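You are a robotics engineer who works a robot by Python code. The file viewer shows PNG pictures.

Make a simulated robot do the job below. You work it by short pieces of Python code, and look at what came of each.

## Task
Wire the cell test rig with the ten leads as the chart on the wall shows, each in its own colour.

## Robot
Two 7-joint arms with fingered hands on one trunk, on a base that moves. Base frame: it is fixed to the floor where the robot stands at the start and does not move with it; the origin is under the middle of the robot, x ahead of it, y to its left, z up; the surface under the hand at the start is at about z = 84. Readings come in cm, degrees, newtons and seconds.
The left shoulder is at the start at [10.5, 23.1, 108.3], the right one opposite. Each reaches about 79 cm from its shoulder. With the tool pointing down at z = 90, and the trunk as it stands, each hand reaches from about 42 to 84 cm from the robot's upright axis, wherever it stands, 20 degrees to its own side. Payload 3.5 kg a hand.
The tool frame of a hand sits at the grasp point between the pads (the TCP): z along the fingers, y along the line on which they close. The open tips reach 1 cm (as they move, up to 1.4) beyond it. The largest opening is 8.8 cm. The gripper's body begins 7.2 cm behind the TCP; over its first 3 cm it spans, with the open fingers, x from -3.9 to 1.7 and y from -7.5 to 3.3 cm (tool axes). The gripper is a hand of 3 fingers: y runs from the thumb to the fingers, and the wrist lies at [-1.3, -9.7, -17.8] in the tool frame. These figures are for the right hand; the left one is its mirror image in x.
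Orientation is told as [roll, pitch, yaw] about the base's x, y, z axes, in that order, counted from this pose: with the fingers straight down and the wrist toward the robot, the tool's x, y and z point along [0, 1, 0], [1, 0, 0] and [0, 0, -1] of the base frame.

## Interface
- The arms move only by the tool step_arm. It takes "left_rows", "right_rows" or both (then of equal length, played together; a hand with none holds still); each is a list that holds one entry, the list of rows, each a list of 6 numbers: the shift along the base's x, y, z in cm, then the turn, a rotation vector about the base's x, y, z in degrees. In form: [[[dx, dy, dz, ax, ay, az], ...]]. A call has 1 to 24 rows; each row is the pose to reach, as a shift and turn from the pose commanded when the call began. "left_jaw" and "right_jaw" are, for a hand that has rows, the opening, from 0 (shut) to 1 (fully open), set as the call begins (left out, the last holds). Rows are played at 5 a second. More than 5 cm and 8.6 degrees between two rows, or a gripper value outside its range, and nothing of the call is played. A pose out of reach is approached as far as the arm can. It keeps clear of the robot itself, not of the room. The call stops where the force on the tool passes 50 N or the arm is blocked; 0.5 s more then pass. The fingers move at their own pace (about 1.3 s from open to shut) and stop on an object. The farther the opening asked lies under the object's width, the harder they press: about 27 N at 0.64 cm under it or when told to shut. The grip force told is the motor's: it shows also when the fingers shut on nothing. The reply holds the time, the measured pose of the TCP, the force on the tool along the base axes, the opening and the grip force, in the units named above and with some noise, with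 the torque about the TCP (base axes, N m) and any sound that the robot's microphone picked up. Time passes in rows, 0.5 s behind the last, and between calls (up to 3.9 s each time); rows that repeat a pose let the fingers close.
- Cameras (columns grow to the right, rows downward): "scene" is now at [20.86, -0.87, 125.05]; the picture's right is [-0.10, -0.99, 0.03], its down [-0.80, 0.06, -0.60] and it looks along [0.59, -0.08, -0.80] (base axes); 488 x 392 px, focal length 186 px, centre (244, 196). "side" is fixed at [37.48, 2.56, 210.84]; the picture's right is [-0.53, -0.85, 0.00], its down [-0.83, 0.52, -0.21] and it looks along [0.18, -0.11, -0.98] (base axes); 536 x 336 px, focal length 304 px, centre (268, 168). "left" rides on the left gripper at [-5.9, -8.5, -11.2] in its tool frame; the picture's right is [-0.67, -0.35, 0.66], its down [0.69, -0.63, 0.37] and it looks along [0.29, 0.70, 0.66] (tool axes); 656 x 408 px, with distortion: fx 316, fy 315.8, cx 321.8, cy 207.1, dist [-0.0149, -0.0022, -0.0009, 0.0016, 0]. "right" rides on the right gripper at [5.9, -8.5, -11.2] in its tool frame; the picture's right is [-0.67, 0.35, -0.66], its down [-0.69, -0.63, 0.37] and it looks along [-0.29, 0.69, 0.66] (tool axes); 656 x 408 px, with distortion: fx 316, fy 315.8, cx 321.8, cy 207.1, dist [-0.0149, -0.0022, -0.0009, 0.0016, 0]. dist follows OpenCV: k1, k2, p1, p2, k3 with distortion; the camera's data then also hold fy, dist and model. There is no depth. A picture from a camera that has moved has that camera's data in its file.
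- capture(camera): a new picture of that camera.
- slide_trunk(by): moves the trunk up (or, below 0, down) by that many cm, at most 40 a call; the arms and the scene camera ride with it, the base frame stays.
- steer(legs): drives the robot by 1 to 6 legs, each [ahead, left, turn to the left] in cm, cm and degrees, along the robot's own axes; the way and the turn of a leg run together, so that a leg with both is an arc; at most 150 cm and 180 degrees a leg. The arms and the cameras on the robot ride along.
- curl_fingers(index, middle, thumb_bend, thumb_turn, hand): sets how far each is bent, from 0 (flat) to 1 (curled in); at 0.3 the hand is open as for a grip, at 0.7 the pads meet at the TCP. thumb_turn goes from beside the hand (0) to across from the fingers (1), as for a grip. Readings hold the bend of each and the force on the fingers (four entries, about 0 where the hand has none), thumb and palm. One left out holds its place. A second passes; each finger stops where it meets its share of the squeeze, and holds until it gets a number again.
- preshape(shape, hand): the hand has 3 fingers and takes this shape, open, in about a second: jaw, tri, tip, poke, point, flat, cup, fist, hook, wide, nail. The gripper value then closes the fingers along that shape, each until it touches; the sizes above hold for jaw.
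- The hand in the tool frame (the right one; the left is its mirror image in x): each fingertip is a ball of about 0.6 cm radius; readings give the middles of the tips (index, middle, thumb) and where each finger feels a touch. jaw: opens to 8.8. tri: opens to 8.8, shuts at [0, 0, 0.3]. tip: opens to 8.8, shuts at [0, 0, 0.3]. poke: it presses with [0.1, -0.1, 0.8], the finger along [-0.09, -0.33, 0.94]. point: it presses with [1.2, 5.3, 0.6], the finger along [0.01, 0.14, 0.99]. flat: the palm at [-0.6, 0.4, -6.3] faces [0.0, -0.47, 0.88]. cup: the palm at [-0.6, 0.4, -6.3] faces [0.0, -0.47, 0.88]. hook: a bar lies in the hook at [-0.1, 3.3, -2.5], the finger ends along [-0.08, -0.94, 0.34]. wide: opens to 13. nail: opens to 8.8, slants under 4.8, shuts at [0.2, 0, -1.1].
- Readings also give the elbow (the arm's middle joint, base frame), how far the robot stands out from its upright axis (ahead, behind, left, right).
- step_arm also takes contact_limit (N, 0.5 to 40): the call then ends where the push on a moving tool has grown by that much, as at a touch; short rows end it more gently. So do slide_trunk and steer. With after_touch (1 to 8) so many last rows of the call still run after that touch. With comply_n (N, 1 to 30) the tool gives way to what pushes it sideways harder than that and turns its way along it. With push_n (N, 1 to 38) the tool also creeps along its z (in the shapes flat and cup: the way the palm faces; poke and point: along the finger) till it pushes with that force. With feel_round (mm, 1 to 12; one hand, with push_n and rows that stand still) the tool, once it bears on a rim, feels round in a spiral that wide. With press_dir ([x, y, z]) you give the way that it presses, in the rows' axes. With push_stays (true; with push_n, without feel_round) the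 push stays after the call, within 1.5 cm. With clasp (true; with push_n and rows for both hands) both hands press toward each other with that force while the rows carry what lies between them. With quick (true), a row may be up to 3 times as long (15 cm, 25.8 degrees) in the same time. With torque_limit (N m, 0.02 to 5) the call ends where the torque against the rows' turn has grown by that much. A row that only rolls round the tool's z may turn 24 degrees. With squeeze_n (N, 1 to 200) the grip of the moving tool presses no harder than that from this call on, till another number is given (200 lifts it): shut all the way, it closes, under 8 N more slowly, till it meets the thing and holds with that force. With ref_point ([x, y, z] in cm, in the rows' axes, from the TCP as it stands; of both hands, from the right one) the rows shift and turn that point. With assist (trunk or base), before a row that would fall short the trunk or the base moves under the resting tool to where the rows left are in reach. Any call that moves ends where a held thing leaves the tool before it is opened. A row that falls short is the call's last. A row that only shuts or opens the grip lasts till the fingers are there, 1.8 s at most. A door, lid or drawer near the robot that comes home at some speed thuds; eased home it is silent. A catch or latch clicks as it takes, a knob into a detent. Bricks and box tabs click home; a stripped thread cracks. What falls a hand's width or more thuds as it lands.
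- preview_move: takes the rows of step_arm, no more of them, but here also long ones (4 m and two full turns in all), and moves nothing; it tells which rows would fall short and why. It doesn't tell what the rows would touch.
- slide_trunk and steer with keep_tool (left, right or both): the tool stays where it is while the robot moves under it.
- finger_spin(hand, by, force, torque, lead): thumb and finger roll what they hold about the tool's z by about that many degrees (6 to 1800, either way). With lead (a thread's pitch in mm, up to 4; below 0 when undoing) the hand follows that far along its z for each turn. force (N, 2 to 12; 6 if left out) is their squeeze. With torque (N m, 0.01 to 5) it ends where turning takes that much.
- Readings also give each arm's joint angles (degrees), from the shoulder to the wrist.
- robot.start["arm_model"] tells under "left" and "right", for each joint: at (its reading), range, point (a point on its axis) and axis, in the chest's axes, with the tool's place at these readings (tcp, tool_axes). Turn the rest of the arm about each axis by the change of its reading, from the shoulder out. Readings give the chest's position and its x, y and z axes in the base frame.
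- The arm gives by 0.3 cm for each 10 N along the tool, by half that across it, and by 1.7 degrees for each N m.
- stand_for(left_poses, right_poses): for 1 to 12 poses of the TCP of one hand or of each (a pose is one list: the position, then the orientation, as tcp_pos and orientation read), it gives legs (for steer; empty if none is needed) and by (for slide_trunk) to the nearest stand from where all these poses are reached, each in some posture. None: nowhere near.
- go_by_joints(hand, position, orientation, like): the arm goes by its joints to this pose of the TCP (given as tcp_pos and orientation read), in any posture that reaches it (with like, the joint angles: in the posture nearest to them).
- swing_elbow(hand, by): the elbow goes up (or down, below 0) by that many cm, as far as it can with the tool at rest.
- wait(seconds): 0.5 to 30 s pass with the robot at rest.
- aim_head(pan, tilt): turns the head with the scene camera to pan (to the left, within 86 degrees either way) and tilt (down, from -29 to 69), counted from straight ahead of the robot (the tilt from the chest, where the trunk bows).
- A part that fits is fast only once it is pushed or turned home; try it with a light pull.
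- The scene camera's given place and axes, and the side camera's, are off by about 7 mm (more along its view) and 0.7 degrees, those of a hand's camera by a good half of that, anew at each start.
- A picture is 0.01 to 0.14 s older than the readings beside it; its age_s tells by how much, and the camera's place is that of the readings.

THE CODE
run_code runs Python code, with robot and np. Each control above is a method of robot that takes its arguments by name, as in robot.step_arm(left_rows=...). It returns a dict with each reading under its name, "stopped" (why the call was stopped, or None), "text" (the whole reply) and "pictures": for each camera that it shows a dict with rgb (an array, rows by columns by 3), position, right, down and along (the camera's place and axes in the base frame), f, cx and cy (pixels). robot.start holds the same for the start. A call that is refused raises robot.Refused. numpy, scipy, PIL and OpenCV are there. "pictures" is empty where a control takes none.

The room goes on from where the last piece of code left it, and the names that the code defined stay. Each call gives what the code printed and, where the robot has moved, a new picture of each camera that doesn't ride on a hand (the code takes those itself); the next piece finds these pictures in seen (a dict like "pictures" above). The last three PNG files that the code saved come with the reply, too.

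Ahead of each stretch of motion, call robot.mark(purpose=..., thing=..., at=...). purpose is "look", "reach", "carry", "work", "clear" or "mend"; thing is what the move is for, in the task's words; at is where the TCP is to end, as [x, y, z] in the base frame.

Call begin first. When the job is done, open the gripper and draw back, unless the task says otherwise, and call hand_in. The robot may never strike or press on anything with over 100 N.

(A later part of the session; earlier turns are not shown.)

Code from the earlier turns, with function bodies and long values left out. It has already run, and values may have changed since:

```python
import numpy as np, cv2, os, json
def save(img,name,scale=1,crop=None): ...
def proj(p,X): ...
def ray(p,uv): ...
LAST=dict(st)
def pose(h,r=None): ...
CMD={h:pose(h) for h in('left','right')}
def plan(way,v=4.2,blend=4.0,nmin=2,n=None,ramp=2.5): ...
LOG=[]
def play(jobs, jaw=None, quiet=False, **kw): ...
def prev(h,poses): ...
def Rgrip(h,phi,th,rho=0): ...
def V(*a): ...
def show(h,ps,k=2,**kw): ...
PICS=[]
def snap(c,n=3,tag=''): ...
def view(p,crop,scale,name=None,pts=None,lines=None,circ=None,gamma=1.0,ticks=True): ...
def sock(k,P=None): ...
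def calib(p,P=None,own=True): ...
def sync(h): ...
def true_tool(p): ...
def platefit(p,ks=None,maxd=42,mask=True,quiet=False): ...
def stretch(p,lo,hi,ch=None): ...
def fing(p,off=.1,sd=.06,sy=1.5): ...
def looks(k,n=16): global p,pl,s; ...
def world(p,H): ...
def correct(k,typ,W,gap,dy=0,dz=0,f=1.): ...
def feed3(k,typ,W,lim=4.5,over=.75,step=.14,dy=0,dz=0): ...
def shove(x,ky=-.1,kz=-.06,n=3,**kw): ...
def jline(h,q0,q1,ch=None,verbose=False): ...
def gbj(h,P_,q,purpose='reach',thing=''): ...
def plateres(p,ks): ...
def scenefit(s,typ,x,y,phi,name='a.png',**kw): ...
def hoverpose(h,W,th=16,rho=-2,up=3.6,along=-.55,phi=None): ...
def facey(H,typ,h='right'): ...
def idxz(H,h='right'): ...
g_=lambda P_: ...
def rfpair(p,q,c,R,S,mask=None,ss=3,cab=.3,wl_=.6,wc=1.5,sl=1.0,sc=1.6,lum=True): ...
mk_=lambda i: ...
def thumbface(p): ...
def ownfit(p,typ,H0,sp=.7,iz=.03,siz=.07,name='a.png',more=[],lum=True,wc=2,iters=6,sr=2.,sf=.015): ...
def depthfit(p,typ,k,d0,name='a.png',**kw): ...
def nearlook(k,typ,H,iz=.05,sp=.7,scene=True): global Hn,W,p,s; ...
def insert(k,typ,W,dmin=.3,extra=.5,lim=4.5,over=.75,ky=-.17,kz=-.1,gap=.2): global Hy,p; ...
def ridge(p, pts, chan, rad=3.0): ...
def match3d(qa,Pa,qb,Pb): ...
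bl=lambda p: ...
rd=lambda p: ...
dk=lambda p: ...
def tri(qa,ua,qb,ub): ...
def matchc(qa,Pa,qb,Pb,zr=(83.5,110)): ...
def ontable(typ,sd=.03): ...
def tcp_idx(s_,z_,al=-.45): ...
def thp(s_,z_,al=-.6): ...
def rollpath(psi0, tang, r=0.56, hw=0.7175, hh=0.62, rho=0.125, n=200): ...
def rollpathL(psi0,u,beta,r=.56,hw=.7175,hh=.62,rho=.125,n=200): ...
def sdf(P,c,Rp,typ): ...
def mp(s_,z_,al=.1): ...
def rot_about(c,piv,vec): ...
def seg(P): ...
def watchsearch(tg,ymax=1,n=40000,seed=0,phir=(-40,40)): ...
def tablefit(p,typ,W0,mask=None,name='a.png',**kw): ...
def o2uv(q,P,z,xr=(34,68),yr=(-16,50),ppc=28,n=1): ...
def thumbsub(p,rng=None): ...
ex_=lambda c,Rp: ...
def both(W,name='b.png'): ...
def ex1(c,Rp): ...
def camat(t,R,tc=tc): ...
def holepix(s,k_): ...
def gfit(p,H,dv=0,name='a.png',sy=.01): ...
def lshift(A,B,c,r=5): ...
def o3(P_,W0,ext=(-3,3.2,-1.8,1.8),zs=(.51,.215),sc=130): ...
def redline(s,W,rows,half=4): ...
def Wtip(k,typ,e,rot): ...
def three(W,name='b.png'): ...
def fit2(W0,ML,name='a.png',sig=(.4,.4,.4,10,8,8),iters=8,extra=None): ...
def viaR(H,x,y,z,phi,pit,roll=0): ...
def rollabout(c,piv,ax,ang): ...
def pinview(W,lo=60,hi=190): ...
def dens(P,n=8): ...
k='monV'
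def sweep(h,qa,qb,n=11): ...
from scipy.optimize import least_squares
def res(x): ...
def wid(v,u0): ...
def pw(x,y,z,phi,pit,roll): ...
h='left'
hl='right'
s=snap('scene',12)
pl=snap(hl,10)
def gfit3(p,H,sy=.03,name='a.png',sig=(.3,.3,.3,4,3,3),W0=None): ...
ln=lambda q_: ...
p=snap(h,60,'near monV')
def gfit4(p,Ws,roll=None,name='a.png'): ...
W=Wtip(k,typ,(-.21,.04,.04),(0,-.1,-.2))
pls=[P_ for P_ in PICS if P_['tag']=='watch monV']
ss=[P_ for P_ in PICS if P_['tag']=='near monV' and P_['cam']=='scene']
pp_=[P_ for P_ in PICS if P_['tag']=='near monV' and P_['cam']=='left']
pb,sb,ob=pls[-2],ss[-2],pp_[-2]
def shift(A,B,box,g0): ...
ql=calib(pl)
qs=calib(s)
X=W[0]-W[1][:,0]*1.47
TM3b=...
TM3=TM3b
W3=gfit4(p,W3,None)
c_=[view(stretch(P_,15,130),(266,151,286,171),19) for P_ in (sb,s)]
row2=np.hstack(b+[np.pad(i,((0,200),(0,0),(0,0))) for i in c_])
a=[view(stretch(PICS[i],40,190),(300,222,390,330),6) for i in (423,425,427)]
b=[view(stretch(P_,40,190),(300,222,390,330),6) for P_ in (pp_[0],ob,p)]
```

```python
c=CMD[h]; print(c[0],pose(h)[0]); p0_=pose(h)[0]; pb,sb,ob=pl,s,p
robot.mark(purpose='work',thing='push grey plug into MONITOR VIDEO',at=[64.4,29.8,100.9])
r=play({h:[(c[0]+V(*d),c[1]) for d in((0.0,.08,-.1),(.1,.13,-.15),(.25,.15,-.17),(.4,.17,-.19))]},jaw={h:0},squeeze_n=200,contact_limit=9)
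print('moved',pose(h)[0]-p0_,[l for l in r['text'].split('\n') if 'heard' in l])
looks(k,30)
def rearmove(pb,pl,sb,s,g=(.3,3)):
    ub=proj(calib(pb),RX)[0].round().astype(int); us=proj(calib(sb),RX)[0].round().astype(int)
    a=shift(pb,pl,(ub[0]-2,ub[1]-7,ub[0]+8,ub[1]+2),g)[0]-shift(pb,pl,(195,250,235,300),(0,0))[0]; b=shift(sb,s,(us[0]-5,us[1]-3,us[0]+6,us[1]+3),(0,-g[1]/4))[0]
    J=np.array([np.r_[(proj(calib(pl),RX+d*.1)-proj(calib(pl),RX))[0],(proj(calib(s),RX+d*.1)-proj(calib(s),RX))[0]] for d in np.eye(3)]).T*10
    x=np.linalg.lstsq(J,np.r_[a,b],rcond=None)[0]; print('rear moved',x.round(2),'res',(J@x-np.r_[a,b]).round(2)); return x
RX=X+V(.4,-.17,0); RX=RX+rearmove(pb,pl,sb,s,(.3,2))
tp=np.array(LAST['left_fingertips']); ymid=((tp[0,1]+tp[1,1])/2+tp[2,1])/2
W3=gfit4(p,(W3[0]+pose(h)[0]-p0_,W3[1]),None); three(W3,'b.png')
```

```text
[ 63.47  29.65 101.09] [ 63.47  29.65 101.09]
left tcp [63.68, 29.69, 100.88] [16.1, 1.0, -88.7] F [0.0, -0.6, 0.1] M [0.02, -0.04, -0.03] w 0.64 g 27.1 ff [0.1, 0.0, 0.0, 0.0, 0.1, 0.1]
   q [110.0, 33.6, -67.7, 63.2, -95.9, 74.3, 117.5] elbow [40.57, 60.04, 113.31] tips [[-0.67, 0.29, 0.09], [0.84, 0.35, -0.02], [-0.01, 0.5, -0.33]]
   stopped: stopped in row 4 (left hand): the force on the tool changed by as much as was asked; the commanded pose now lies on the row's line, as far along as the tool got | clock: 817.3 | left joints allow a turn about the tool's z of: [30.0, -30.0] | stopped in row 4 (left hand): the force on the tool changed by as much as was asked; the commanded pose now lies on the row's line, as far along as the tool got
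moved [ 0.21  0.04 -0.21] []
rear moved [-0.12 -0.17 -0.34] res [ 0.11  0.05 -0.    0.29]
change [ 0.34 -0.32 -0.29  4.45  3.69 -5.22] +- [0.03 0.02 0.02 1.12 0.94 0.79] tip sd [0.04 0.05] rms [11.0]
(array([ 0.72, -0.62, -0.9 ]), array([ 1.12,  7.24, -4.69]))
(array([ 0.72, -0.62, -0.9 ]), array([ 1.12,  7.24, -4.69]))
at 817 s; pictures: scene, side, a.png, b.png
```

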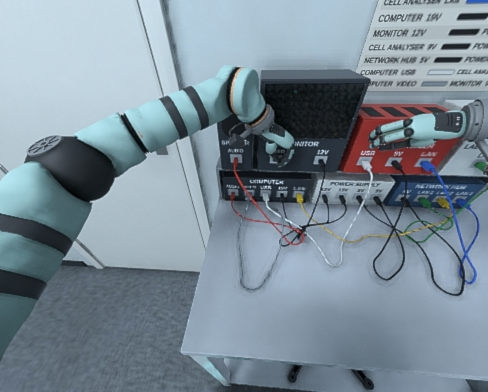

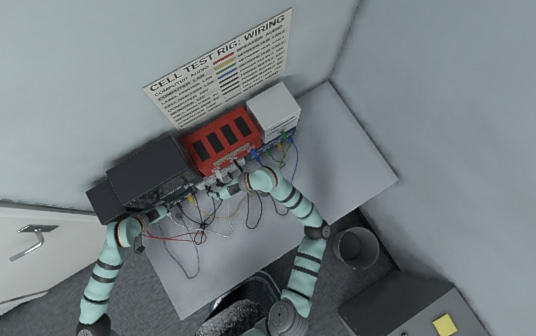

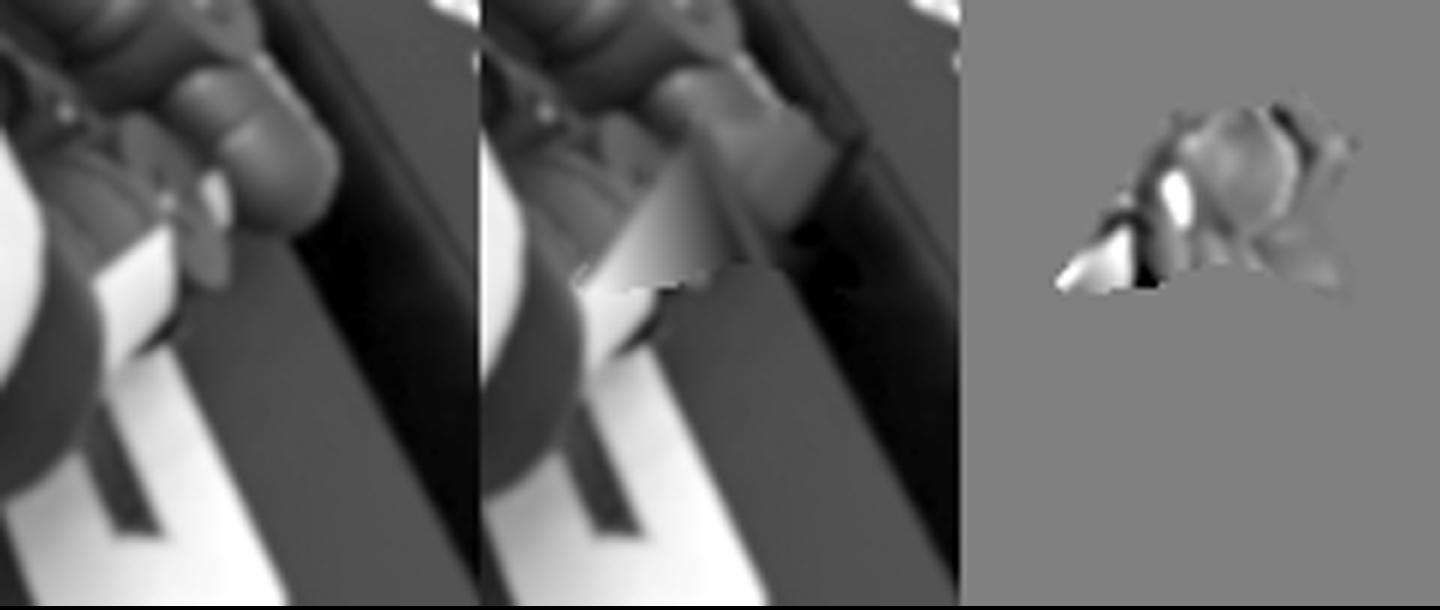

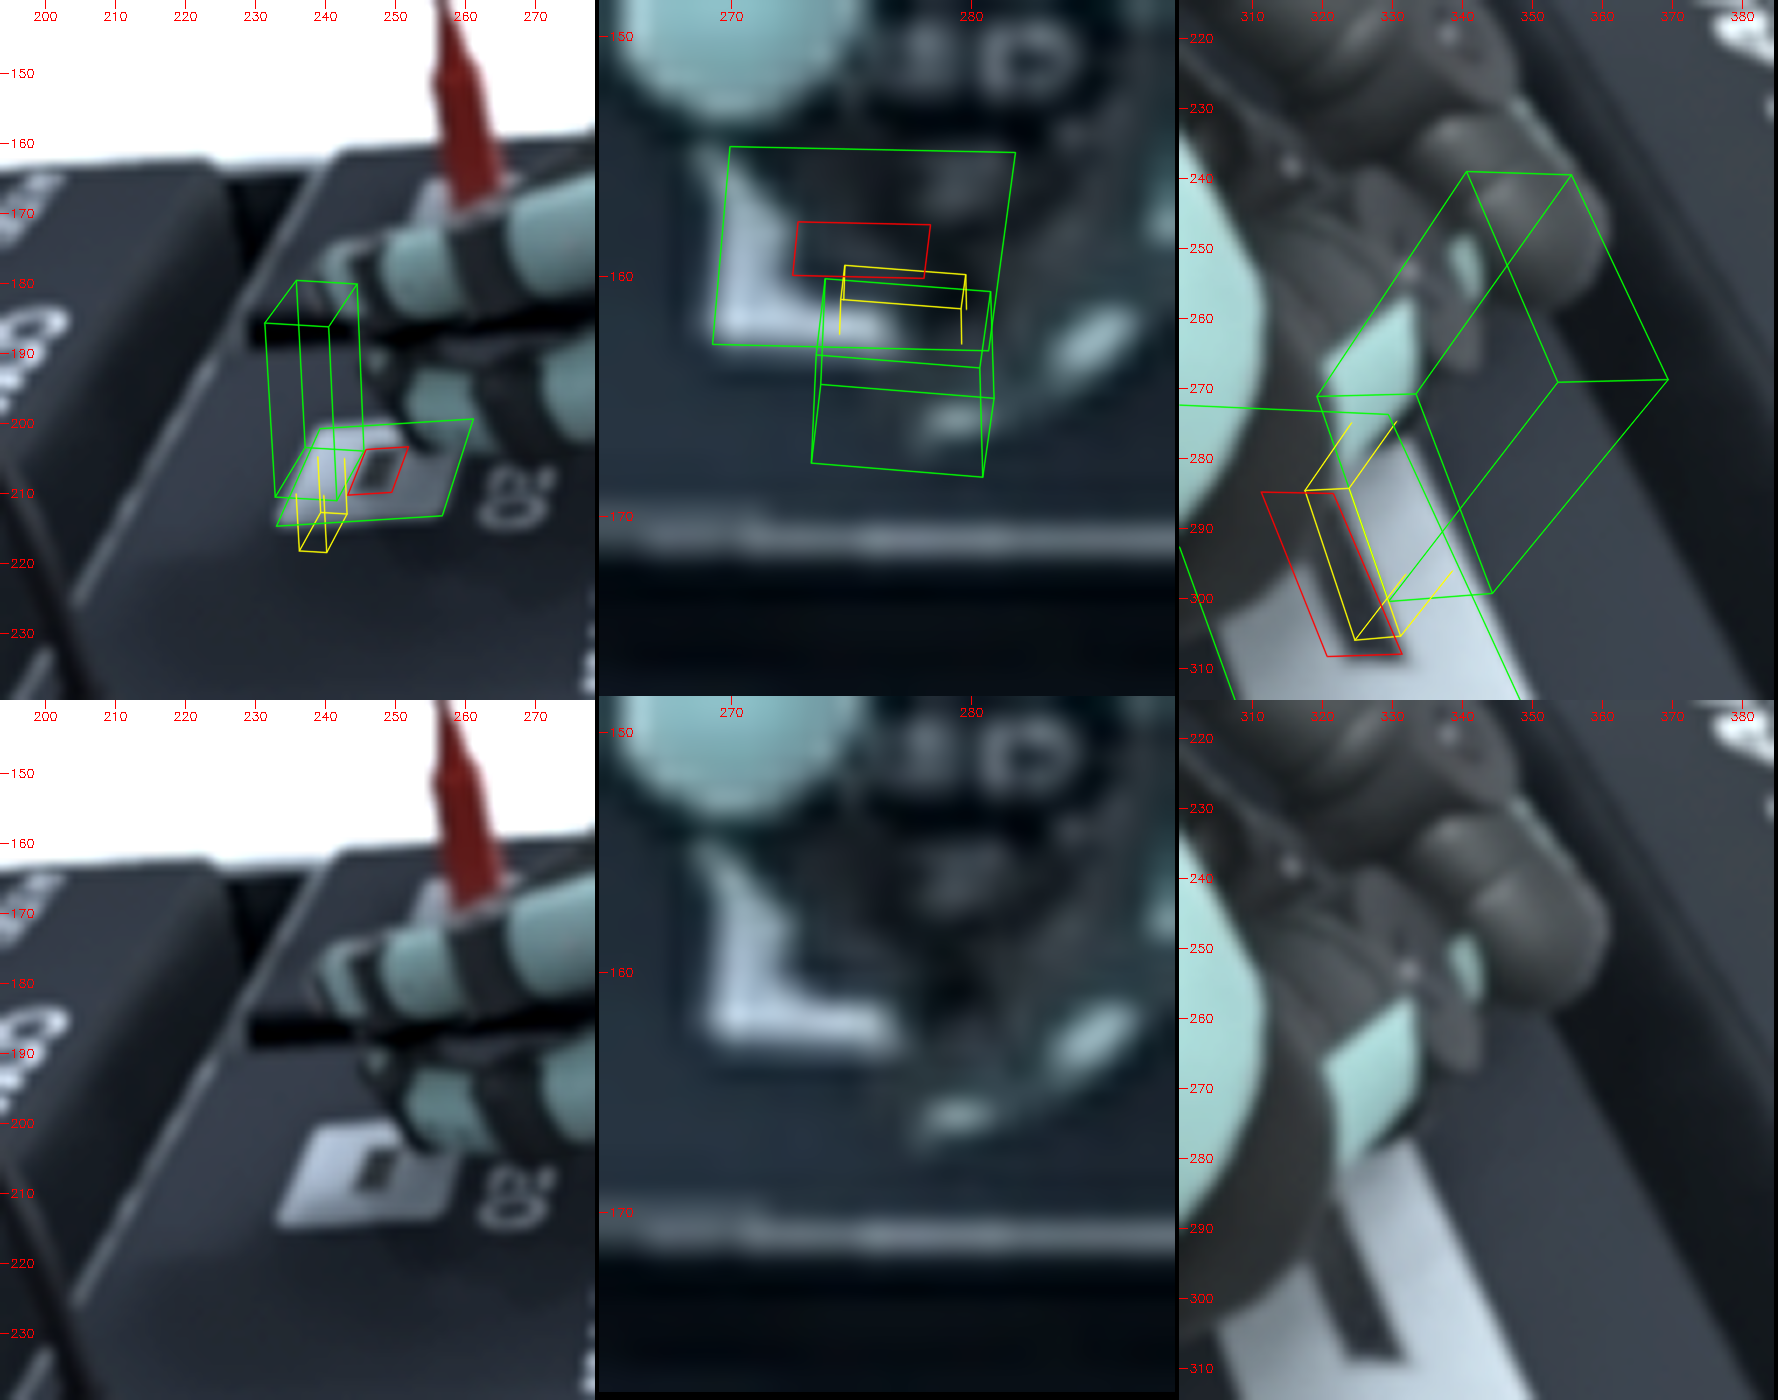

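```python
print(r['text'])
sd=snap('side',30)
save(p,'a.png',2.6); save(pl,'b.png',2.6); view(s,(215,170,345,300),11,'c.png')
```

```text
clock: 817.3
left_tcp_pos: [63.68, 29.69, 100.88]
left_orientation: [16.1, 1.0, -88.7]
left_wrist_force: [0.0, -0.6, 0.1]
left_moment: [0.02, -0.04, -0.03]
left_gripper_width: 0.64
left_gripper_force: 27.1
left_shape: jaw
left_bend: [0.72, 0.72, 0.71, 1.0]
left_finger forces: [0.1, 0.0, 0.0, 0.0, 0.1, 0.1]
left_fingertips: [[-0.67, 0.29, 0.09], [0.84, 0.35, -0.02], [-0.01, 0.5, -0.33]]
left_joint angles: [110.0, 33.6, -67.7, 63.2, -95.9, 74.3, 117.5]
left_elbow: [40.57, 60.04, 113.31]
right_tcp_pos: [59.42, 9.53, 108.43]
right_orientation: [-41.8, -22.0, 101.6]
right_wrist_force: [-0.2, 0.1, -0.6]
right_moment: [-0.01, -0.03, 0.02]
right_gripper_width: 1.73
right_gripper_force: 0.1
right_shape: jaw
right_bend: [0.62, 0.62, 0.63, 1.0]
right_finger forces: [0.0, 0.0, 0.0, 0.0, 0.0, 0.1]
right_fingertips: [[0.58, 1.51, 0.31], [-1.01, 1.45, 0.35], [-0.02, -1.64, 0.26]]
right_joint angles: [60.8, 66.6, -6.5, 89.5, -85.2, 83.0, 78.7]
right_elbow: [28.36, -12.81, 101.61]
left joints allow a turn about the tool's z of: [30.0, -30.0]
trunk travel left (down, up): [-15.0, 30.5]
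robot x, y, heading: [-0.02, 34.06, -0.2]
stands out: [65.8, 26.4, 32.4, 54.9]
chest position: [5.07, 34.22, 106.69]
chest axes: [[0.9686, 0.0025, -0.2488], [-0.0023, 1.0, 0.0009], [0.2488, -0.0003, 0.9686]]
head pan, tilt: [3.9, 26.9]
stopped in row 4 (left hand): the force on the tool changed by as much as was asked; the commanded pose now lies on the row's line, as far along as the tool got
at 817 s; pictures: a.png, b.png, c.png
```

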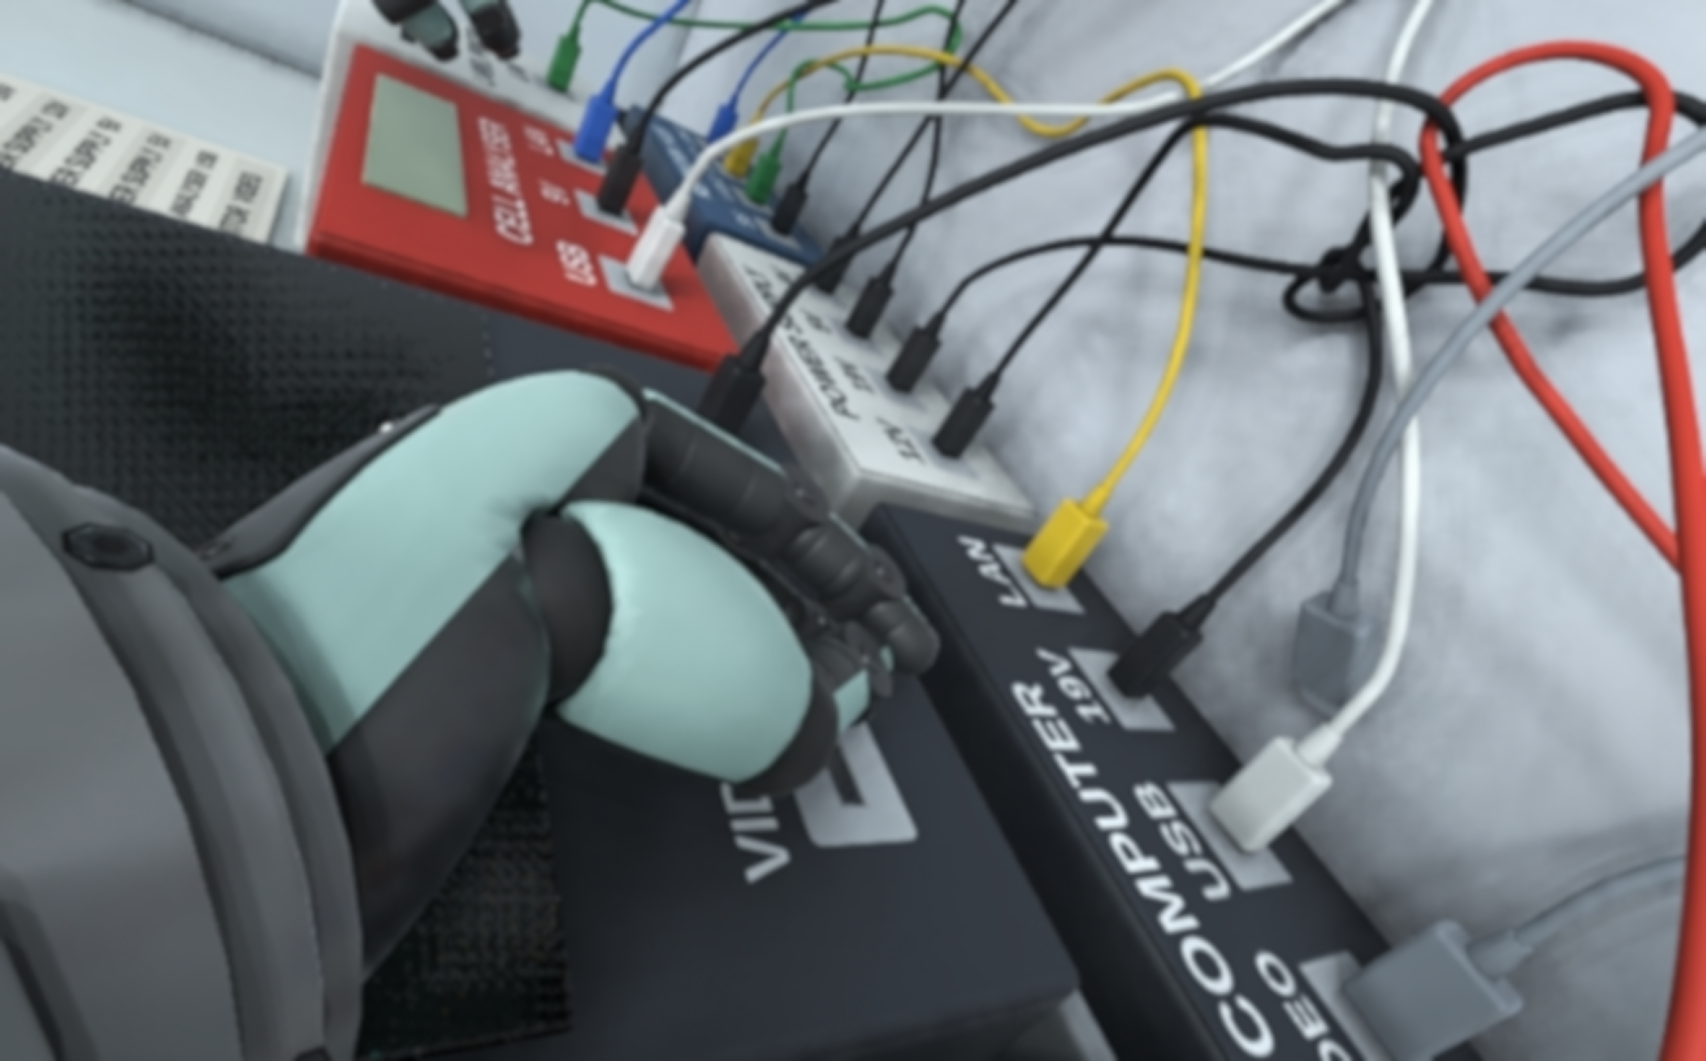

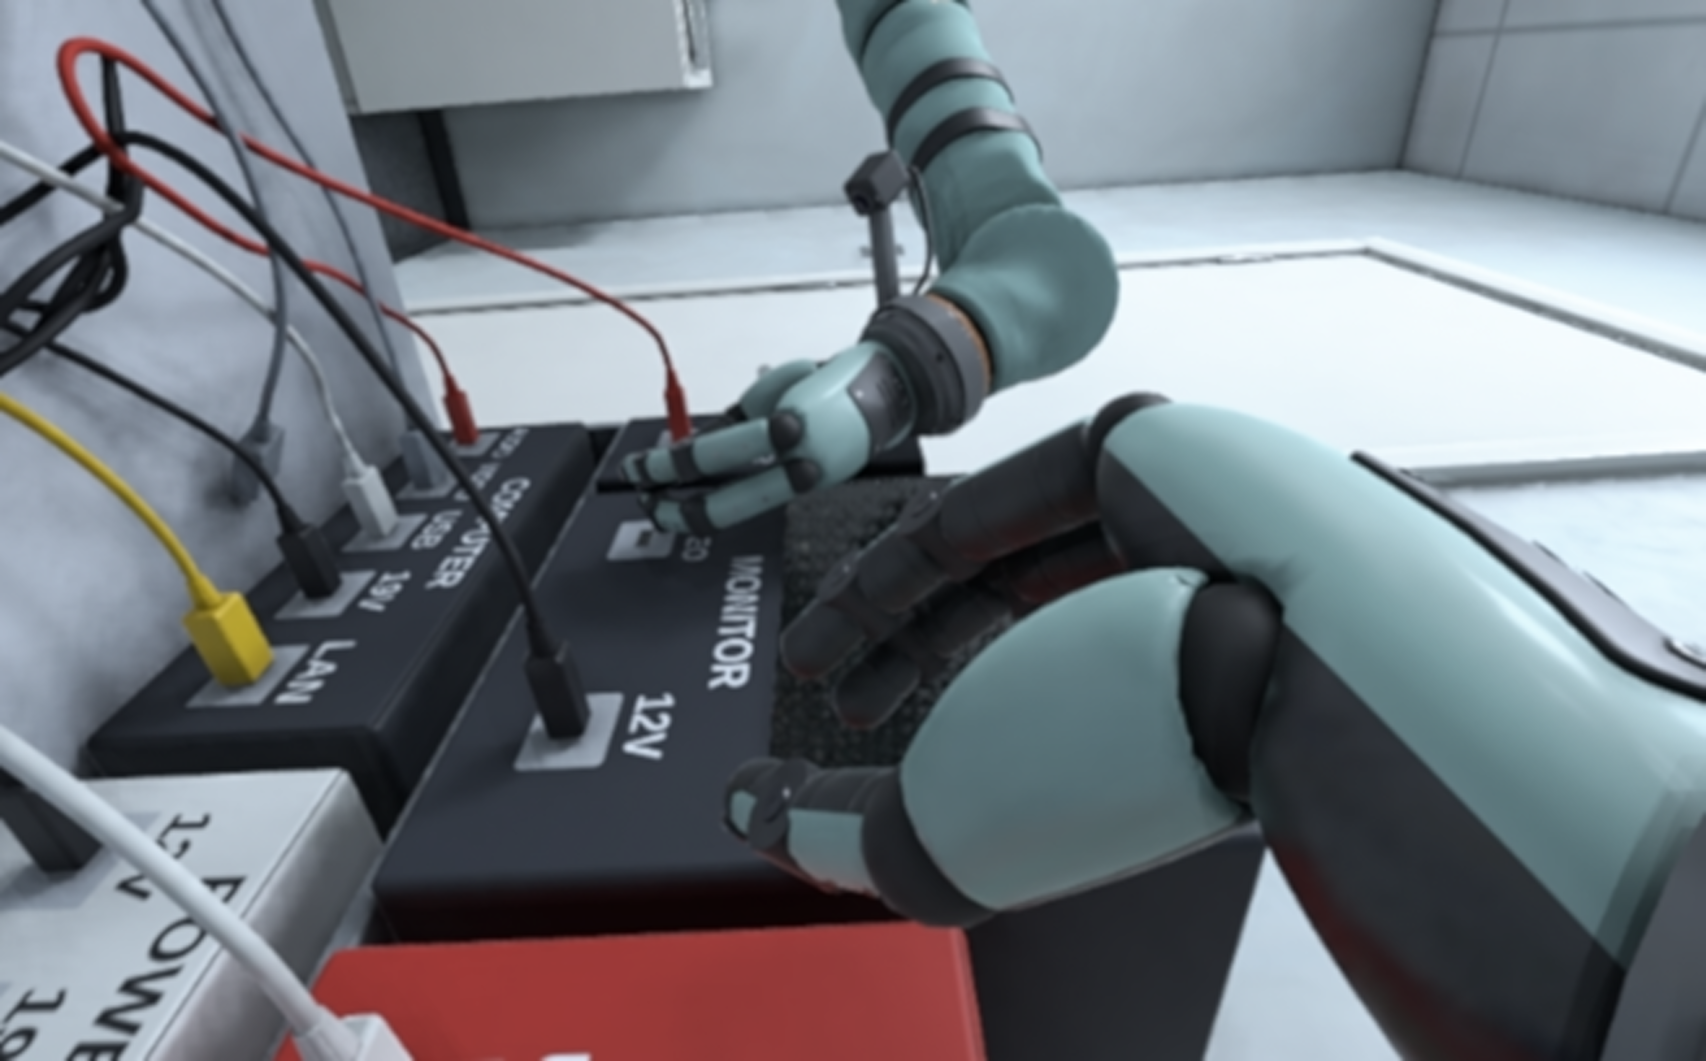

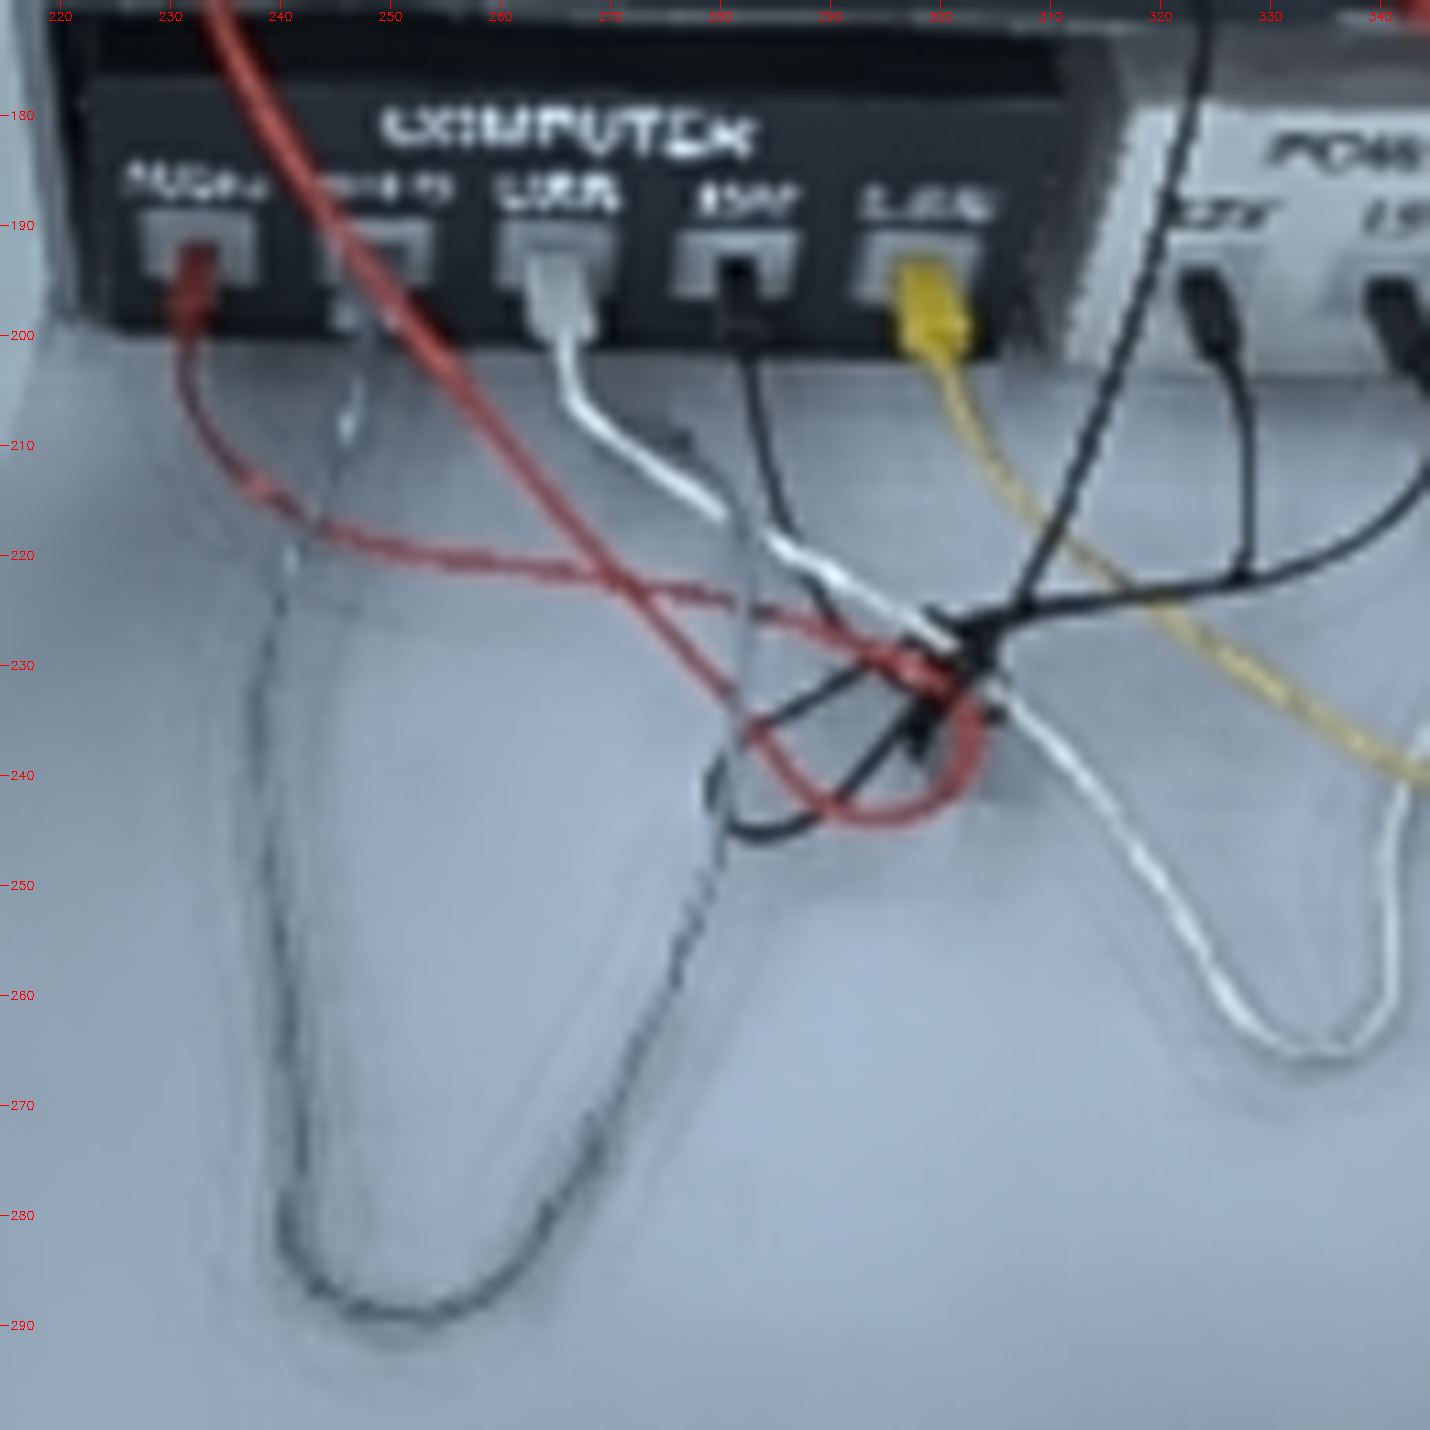

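```python
q=calib(p); ql=calib(pl); qs=calib(s)
L=lambda P_:np.array(P_)/2.6
gl=L([(1345,600),(1352,540),(1372,470),(1405,400),(1450,345),(1500,292),(1560,240),(1650,180),(1700,148)])
gr=L([(258,435),(268,400),(278,340),(277,280),(265,215),(240,155),(210,105),(175,45),(148,0)])
print('grey',matchc(q,gl,ql,dens(gr)))
gs=[(280,213),(282,217),(282.5,224),(282,233),(280.5,245),(278,253),(273,265),(268,276),(262,284),(254,289),(246,288),(241,282)]
print('grey s',matchc(q,gl[3:],qs,dens(gs)))
print('grey r-s',matchc(ql,gr[3:],qs,dens(gs)))
wl=L([(1330,735),(1385,675),(1405,600),(1412,500),(1405,400),(1392,280),(1380,190)]); wr_=L([(350,450),(330,410),(315,365),(280,325),(220,280),(140,225),(60,180),(0,150)])
print('white',matchc(q,wl,ql,dens(wr_)))
rl=L([(1680,560),(1600,460),(1520,350),(1470,270),(1435,170)]); rr=L([(450,380),(425,335),(380,305),(320,270),(250,245),(180,205),(115,155),(75,90)])
print('red cA leg',matchc(q,rl,ql,dens(rr)))
rl2=L([(1700,700),(1690,500),(1665,300),(1655,180),(1660,90)]); rr2=L([(665,345),(610,300),(480,240),(350,190),(250,145),(170,90),(100,45)])
print('red spk leg',matchc(q,rl2,ql,dens(rr2)))
print('plug rear',tri(q,L([(1338,610)])[0],ql,L([(258,440)])[0]),'tip',tri(q,L([(1325,700)])[0],ql,L([(238,497)])[0]))
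for P_ in PICS[-60:]: pass
print([ (i,r_['right_tcp_pos'],r_['right_orientation'],r_['right_gripper_width']) for i,r_ in enumerate(LOG) if 735<r_.get('clock',0)<776])
```

```text
grey [[[59.9, 28.8, 86.6]], [[58.4, 28.3, 87.9]], [[56.6, 27.9, 89.1]], [[54.9, 27.7, 89.9]], [[53.5, 27.8, 90.3]], [[52.2, 27.9, 90.5]], [[50.9, 28.0, 90.4]], [[49.3, 28.2, 89.9]], [[48.4, 28.4, 89.6]]]
grey s [[[55.0, 27.5, 89.4]], [[53.5, 27.6, 90.0]], [[52.2, 27.7, 90.1]], [[50.9, 27.8, 90.1]], [[49.2, 28.0, 89.4]], [[48.3, 28.2, 89.1]]]
grey r-s [[[54.2, 27.6, 90.3]], [[52.1, 27.8, 90.6]], [[50.3, 27.9, 90.4]], [[48.8, 28.1, 89.9]], [[47.1, 28.4, 89.3]], [[45.8, 28.7, 88.8]]]
white [[], [[60.3, 31.3, 88.0]], [[58.5, 30.5, 88.6]], [[56.6, 29.1, 89.0]], [[55.0, 27.4, 89.3]], [[52.9, 25.1, 89.4]], [[51.3, 23.1, 89.4]]]
red cA leg [[[54.6, 33.3, 88.0]], [[53.9, 31.0, 88.5]], [[52.9, 28.4, 89.0]], [[52.0, 26.4, 89.5]], [[50.5, 24.2, 89.8]]]
red spk leg [[[55.8, 36.3, 96.1]], [[53.9, 34.0, 94.2]], [[51.2, 30.6, 91.2]], [[49.2, 28.2, 89.7]], [[47.4, 26.5, 88.8]]]
plug rear (array([60.3, 28.8, 86.3]), np.float64(0.07)) tip (array([63.1, 29.6, 83.9]), np.float64(0.01))
[(294, [43.58, 42.3, 86.86], [-30.4, -8.1, 136.8], 0.33), (295, [43.5, 42.45, 85.58], [-30.5, -8.0, 136.7], 0.36), (296, [43.69, 42.49, 88.38], [-13.5, -2.1, 150.2], 3.12), (297, [43.81, 42.84, 85.46], [-13.5, 8.0, 144.2], 2.14), (298, [43.78, 42.85, 85.47], [-13.5, 8.0, 144.2], 0.44), (299, [44.01, 42.81, 85.14], [-13.1, -4.3, 144.2], 0.51), (300, [44.0, 42.8, 85.11], [-13.1, -4.3, 144.2], 0.4), (301, [61.89, 40.72, 100.68], [-14.6, -3.3, 91.9], 0.43), (302, [62.33, 40.75, 100.86], [-14.2, -3.1, 89.9], 0.44), (303, [63.45, 40.88, 100.95], [-14.2, -3.1, 90.0], 0.44), (304, [64.16, 40.73, 101.03], [-14.0, -3.3, 89.9], 0.35), (305, [64.52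, 40.89, 101.18], [-14.9, -3.3, 90.3], 0.35), (306, [64.25, 40.69, 101.09], [-15.3, -3.3, 89.9], 0.29), (307, [42.84, 24.42, 88.63], [-32.7, 14.5, 136.9], 2.73), (308, [44.44, 25.27, 85.91], [-32.7, 14.5, 136.9], 2.73), (309, [44.46, 25.25, 85.87], [-32.7, 14.5, 136.9], 0.01), (310, [39.24, 44.05, 86.71], [-18.8, 10.0, 136.1], 0.01)]
at 817 s; pictures: none, as the robot has not moved
```

```python
h='left'; sync(h); off=CMD[h][0]-true_tool(p)[0]; print(off)
Rg=Rgrip(h,-4,4,-2)
g=V(52.2,27.9,89.98)-Rg@V(0.1,-.05,.3)+off
ps=plan([CMD[h],(V(57,28.8,100),Rgrip(h,0,12,-2)),(g+V(0,0,4.5),Rg),(g,Rg)],v=3.2,blend=2.5)
show(h,ps,2); prev(h,ps)
```

```text
[ 0.25  0.09 -0.04]
[ 63.1  29.6 100.8] [111.  34. -70.  64. -93.  72. 118.] 0.0 el [ 41.  60. 114.] wr [ 59.  39. 118.]
[ 58.7  29.  100.2] [110.  40. -72.  77. -89.  67. 128.] 0.0 el [ 40.  63. 114.] wr [ 56.  39. 118.]
[54.5 28.4 97.2] [108.  41. -74.  85. -86.  64. 132.] 0.0 el [ 40.  64. 113.] wr [ 54.  39. 115.]
[52.3 28.  92.4] [105.  40. -78.  88. -83.  59. 132.] 0.0 el [ 40.  64. 111.] wr [ 53.  38. 110.]
[52.3 28.  90.2] [105.  40. -81.  88. -81.  55. 132.] 0.0 el [ 40.  64. 111.] wr [ 53.  38. 108.]
9 rows; max step 2.8 3.49 3.49
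every row is in reach
left fingertips at the last pose, as now bent (base frame): [[51.5, 27.7, 90.2], [52.9, 27.6, 90.4], [52.0, 27.3, 90.7]]
at 817 s; pictures: scene, side
```

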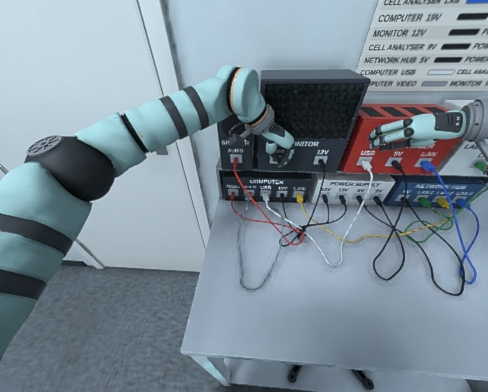

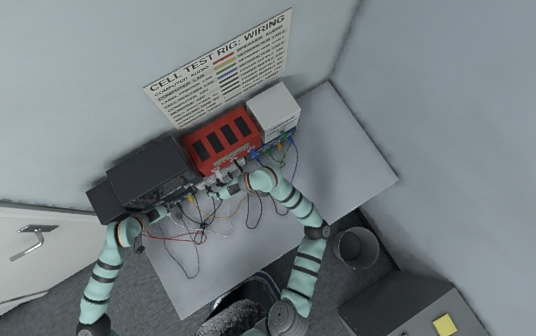

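```python
robot.mark(purpose='mend',thing='fallen grey plug: take its cord',at=[round(float(x),1) for x in g])
r=play({h:ps},jaw={h:.2},squeeze_n=10)
p=snap(h,15); pl=snap(hl,15); platefit(p,quiet=True); platefit(pl,maxd=60,quiet=True); q=calib(p); ql=calib(pl)
t_,R_=true_tool(p); tp=np.array(LAST['left_fingertips']); T_=t_+tp@R_.T; print(T_.round(2))
save(np.hstack([view(p,(260,180,420,340),5,pts=proj(q,T_)),view(pl,(30,10,190,170),5,pts=proj(ql,T_))]),'a.png')
```

```text
left tcp [52.22, 28.06, 90.26] [4.0, -1.9, -93.7] F [0.4, -0.1, 0.2] M [-0.02, -0.02, 0.02] w 1.82 g 0.1 ff [0.0, 0.0, 0.0, 0.0, 0.1, 0.0]
   q [96.0, 37.7, -67.9, 88.7, -97.0, 66.2, 134.0] elbow [40.13, 63.95, 106.38] tips [[-0.52, 1.41, 0.3], [0.87, 1.52, 0.25], [-0.01, -1.55, 0.2]]
   stopped: None | clock: 819.7 | left joints allow a turn about the tool's z of: [90.0, -20.0]
[[51.45 26.61 89.91]
 [52.82 26.41 90.06]
 [52.15 29.53 89.95]]
at 820 s; pictures: scene, side, a.png
```

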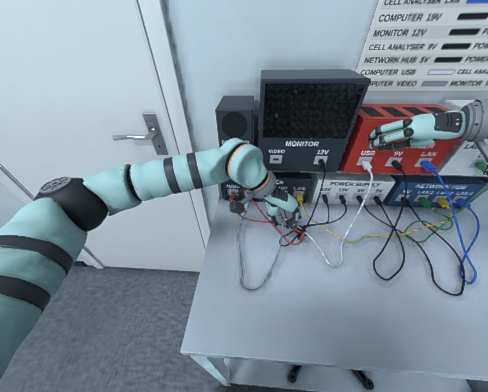

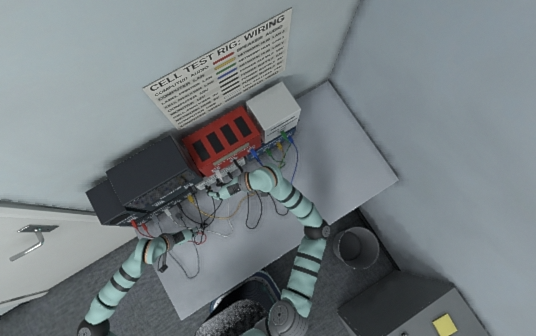

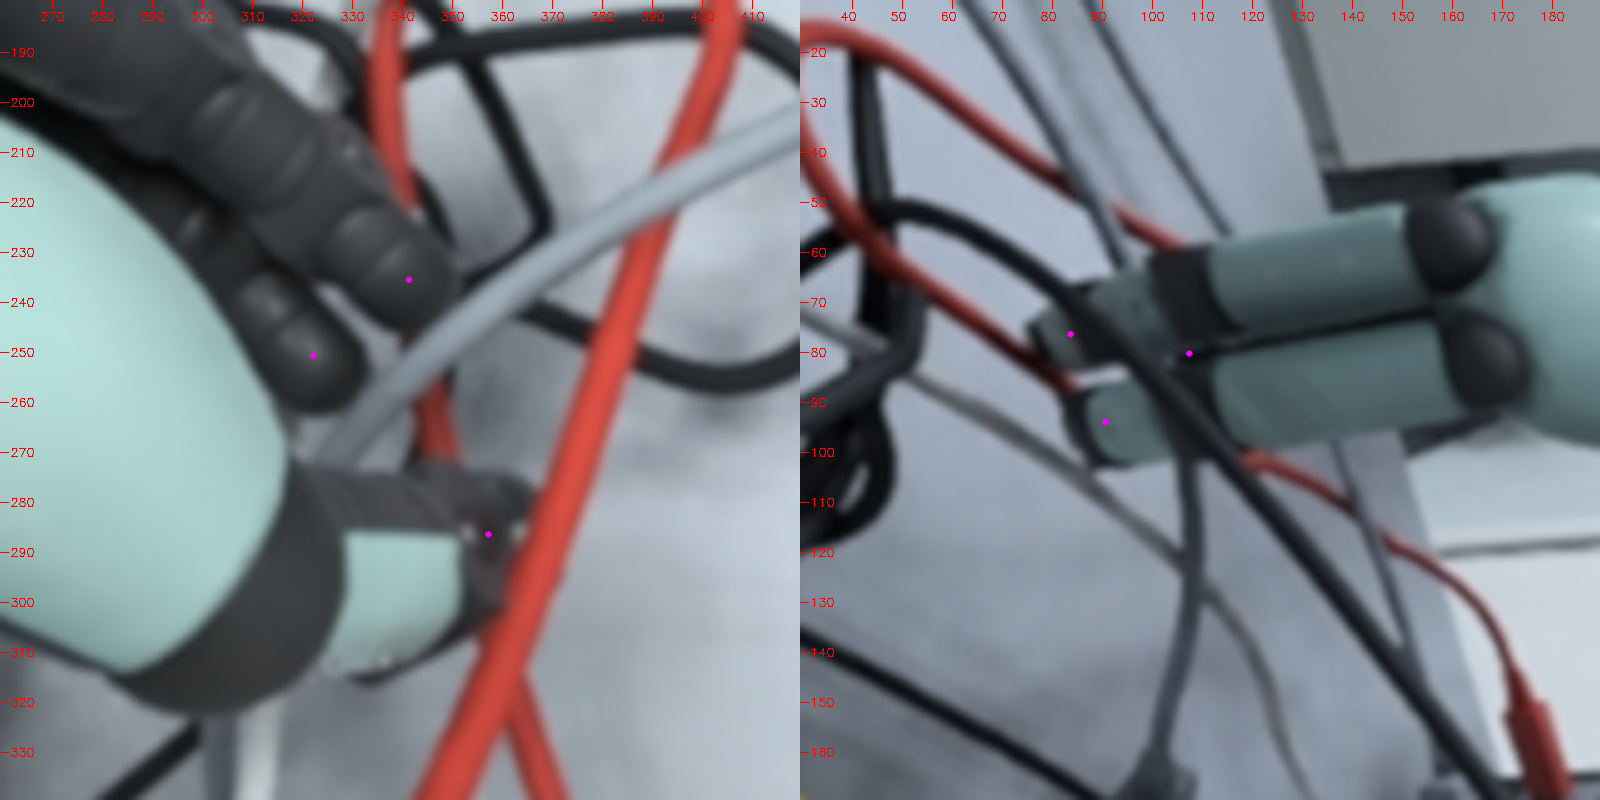

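```python
for u in [(325,269),(341,252),(360,238),(380,224),(400,213)]:
    d=ray(q,u)[0]; print((q['position']+d*((27.9-q['position'][1])/d[1])).round(2),end=' ')
print(); print(matchc(q,np.array([(325,269),(341,252),(360,238),(380,224),(400,213),(419,204)]),ql,dens([(107.5,125),(107,102),(102,82),(94,61),(85,44),(75,28),(63,10)])))
for u in [(345,260),(347,268),(340,220)]:
    d=ray(q,u)[0]; print('red',[(q['position']+d*((z-q['position'][2])/d[2])).round(1).tolist() for z in (89,89.4)])
```

```text
[52.88 27.9  90.57] [51.66 27.9  90.52] [50.57 27.9  90.16] [49.48 27.9  89.75] [48.51 27.9  89.19] 
[[[53.0, 27.8, 90.4]], [[51.7, 27.9, 90.5]], [[50.5, 28.0, 90.3]], [[49.4, 28.2, 90.1]], [[48.4, 28.3, 89.7]], [[47.6, 28.5, 89.3]]]
red [[52.5, 27.1, 89.0], [52.3, 27.5, 89.4]]
red [[52.6, 27.6, 89.0], [52.4, 27.9, 89.4]]
red [[51.4, 24.8, 89.0], [51.2, 25.3, 89.4]]
at 820 s; pictures: none, as the robot has not moved
```

```python
c=CMD[h]
r=play({h:[c]*4+[(c[0]+V(.1*i,0,.6*i),c[1]) for i in(1,2.5,4)]},jaw={h:0},squeeze_n=10)
p=snap(h,10); pl=snap(hl,10)
save(np.hstack([view(p,(240,160,440,400),4),view(pl,(20,0,220,240),4)]),'a.png')
```

```text
left tcp [52.54, 28.03, 92.69] [4.0, -1.9, -93.7] F [1.6, 0.1, -0.8] M [0.0, -0.01, 0.0] w 0.0 g 9.9 ff [0.0, 0.0, 0.1, 0.0, 0.1, 0.0]
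   q [98.4, 37.9, -66.9, 87.4, -95.5, 68.7, 132.9] elbow [40.2, 64.1, 108.0] tips [[-0.42, 0.17, 0.28], [0.86, -0.02, 0.48], [-0.06, -0.62, 0.35]]
   stopped: None | clock: 821.7 | left joints allow a turn about the tool's z of: [80.0, -20.0]
at 822 s; pictures: scene, side, a.png
```

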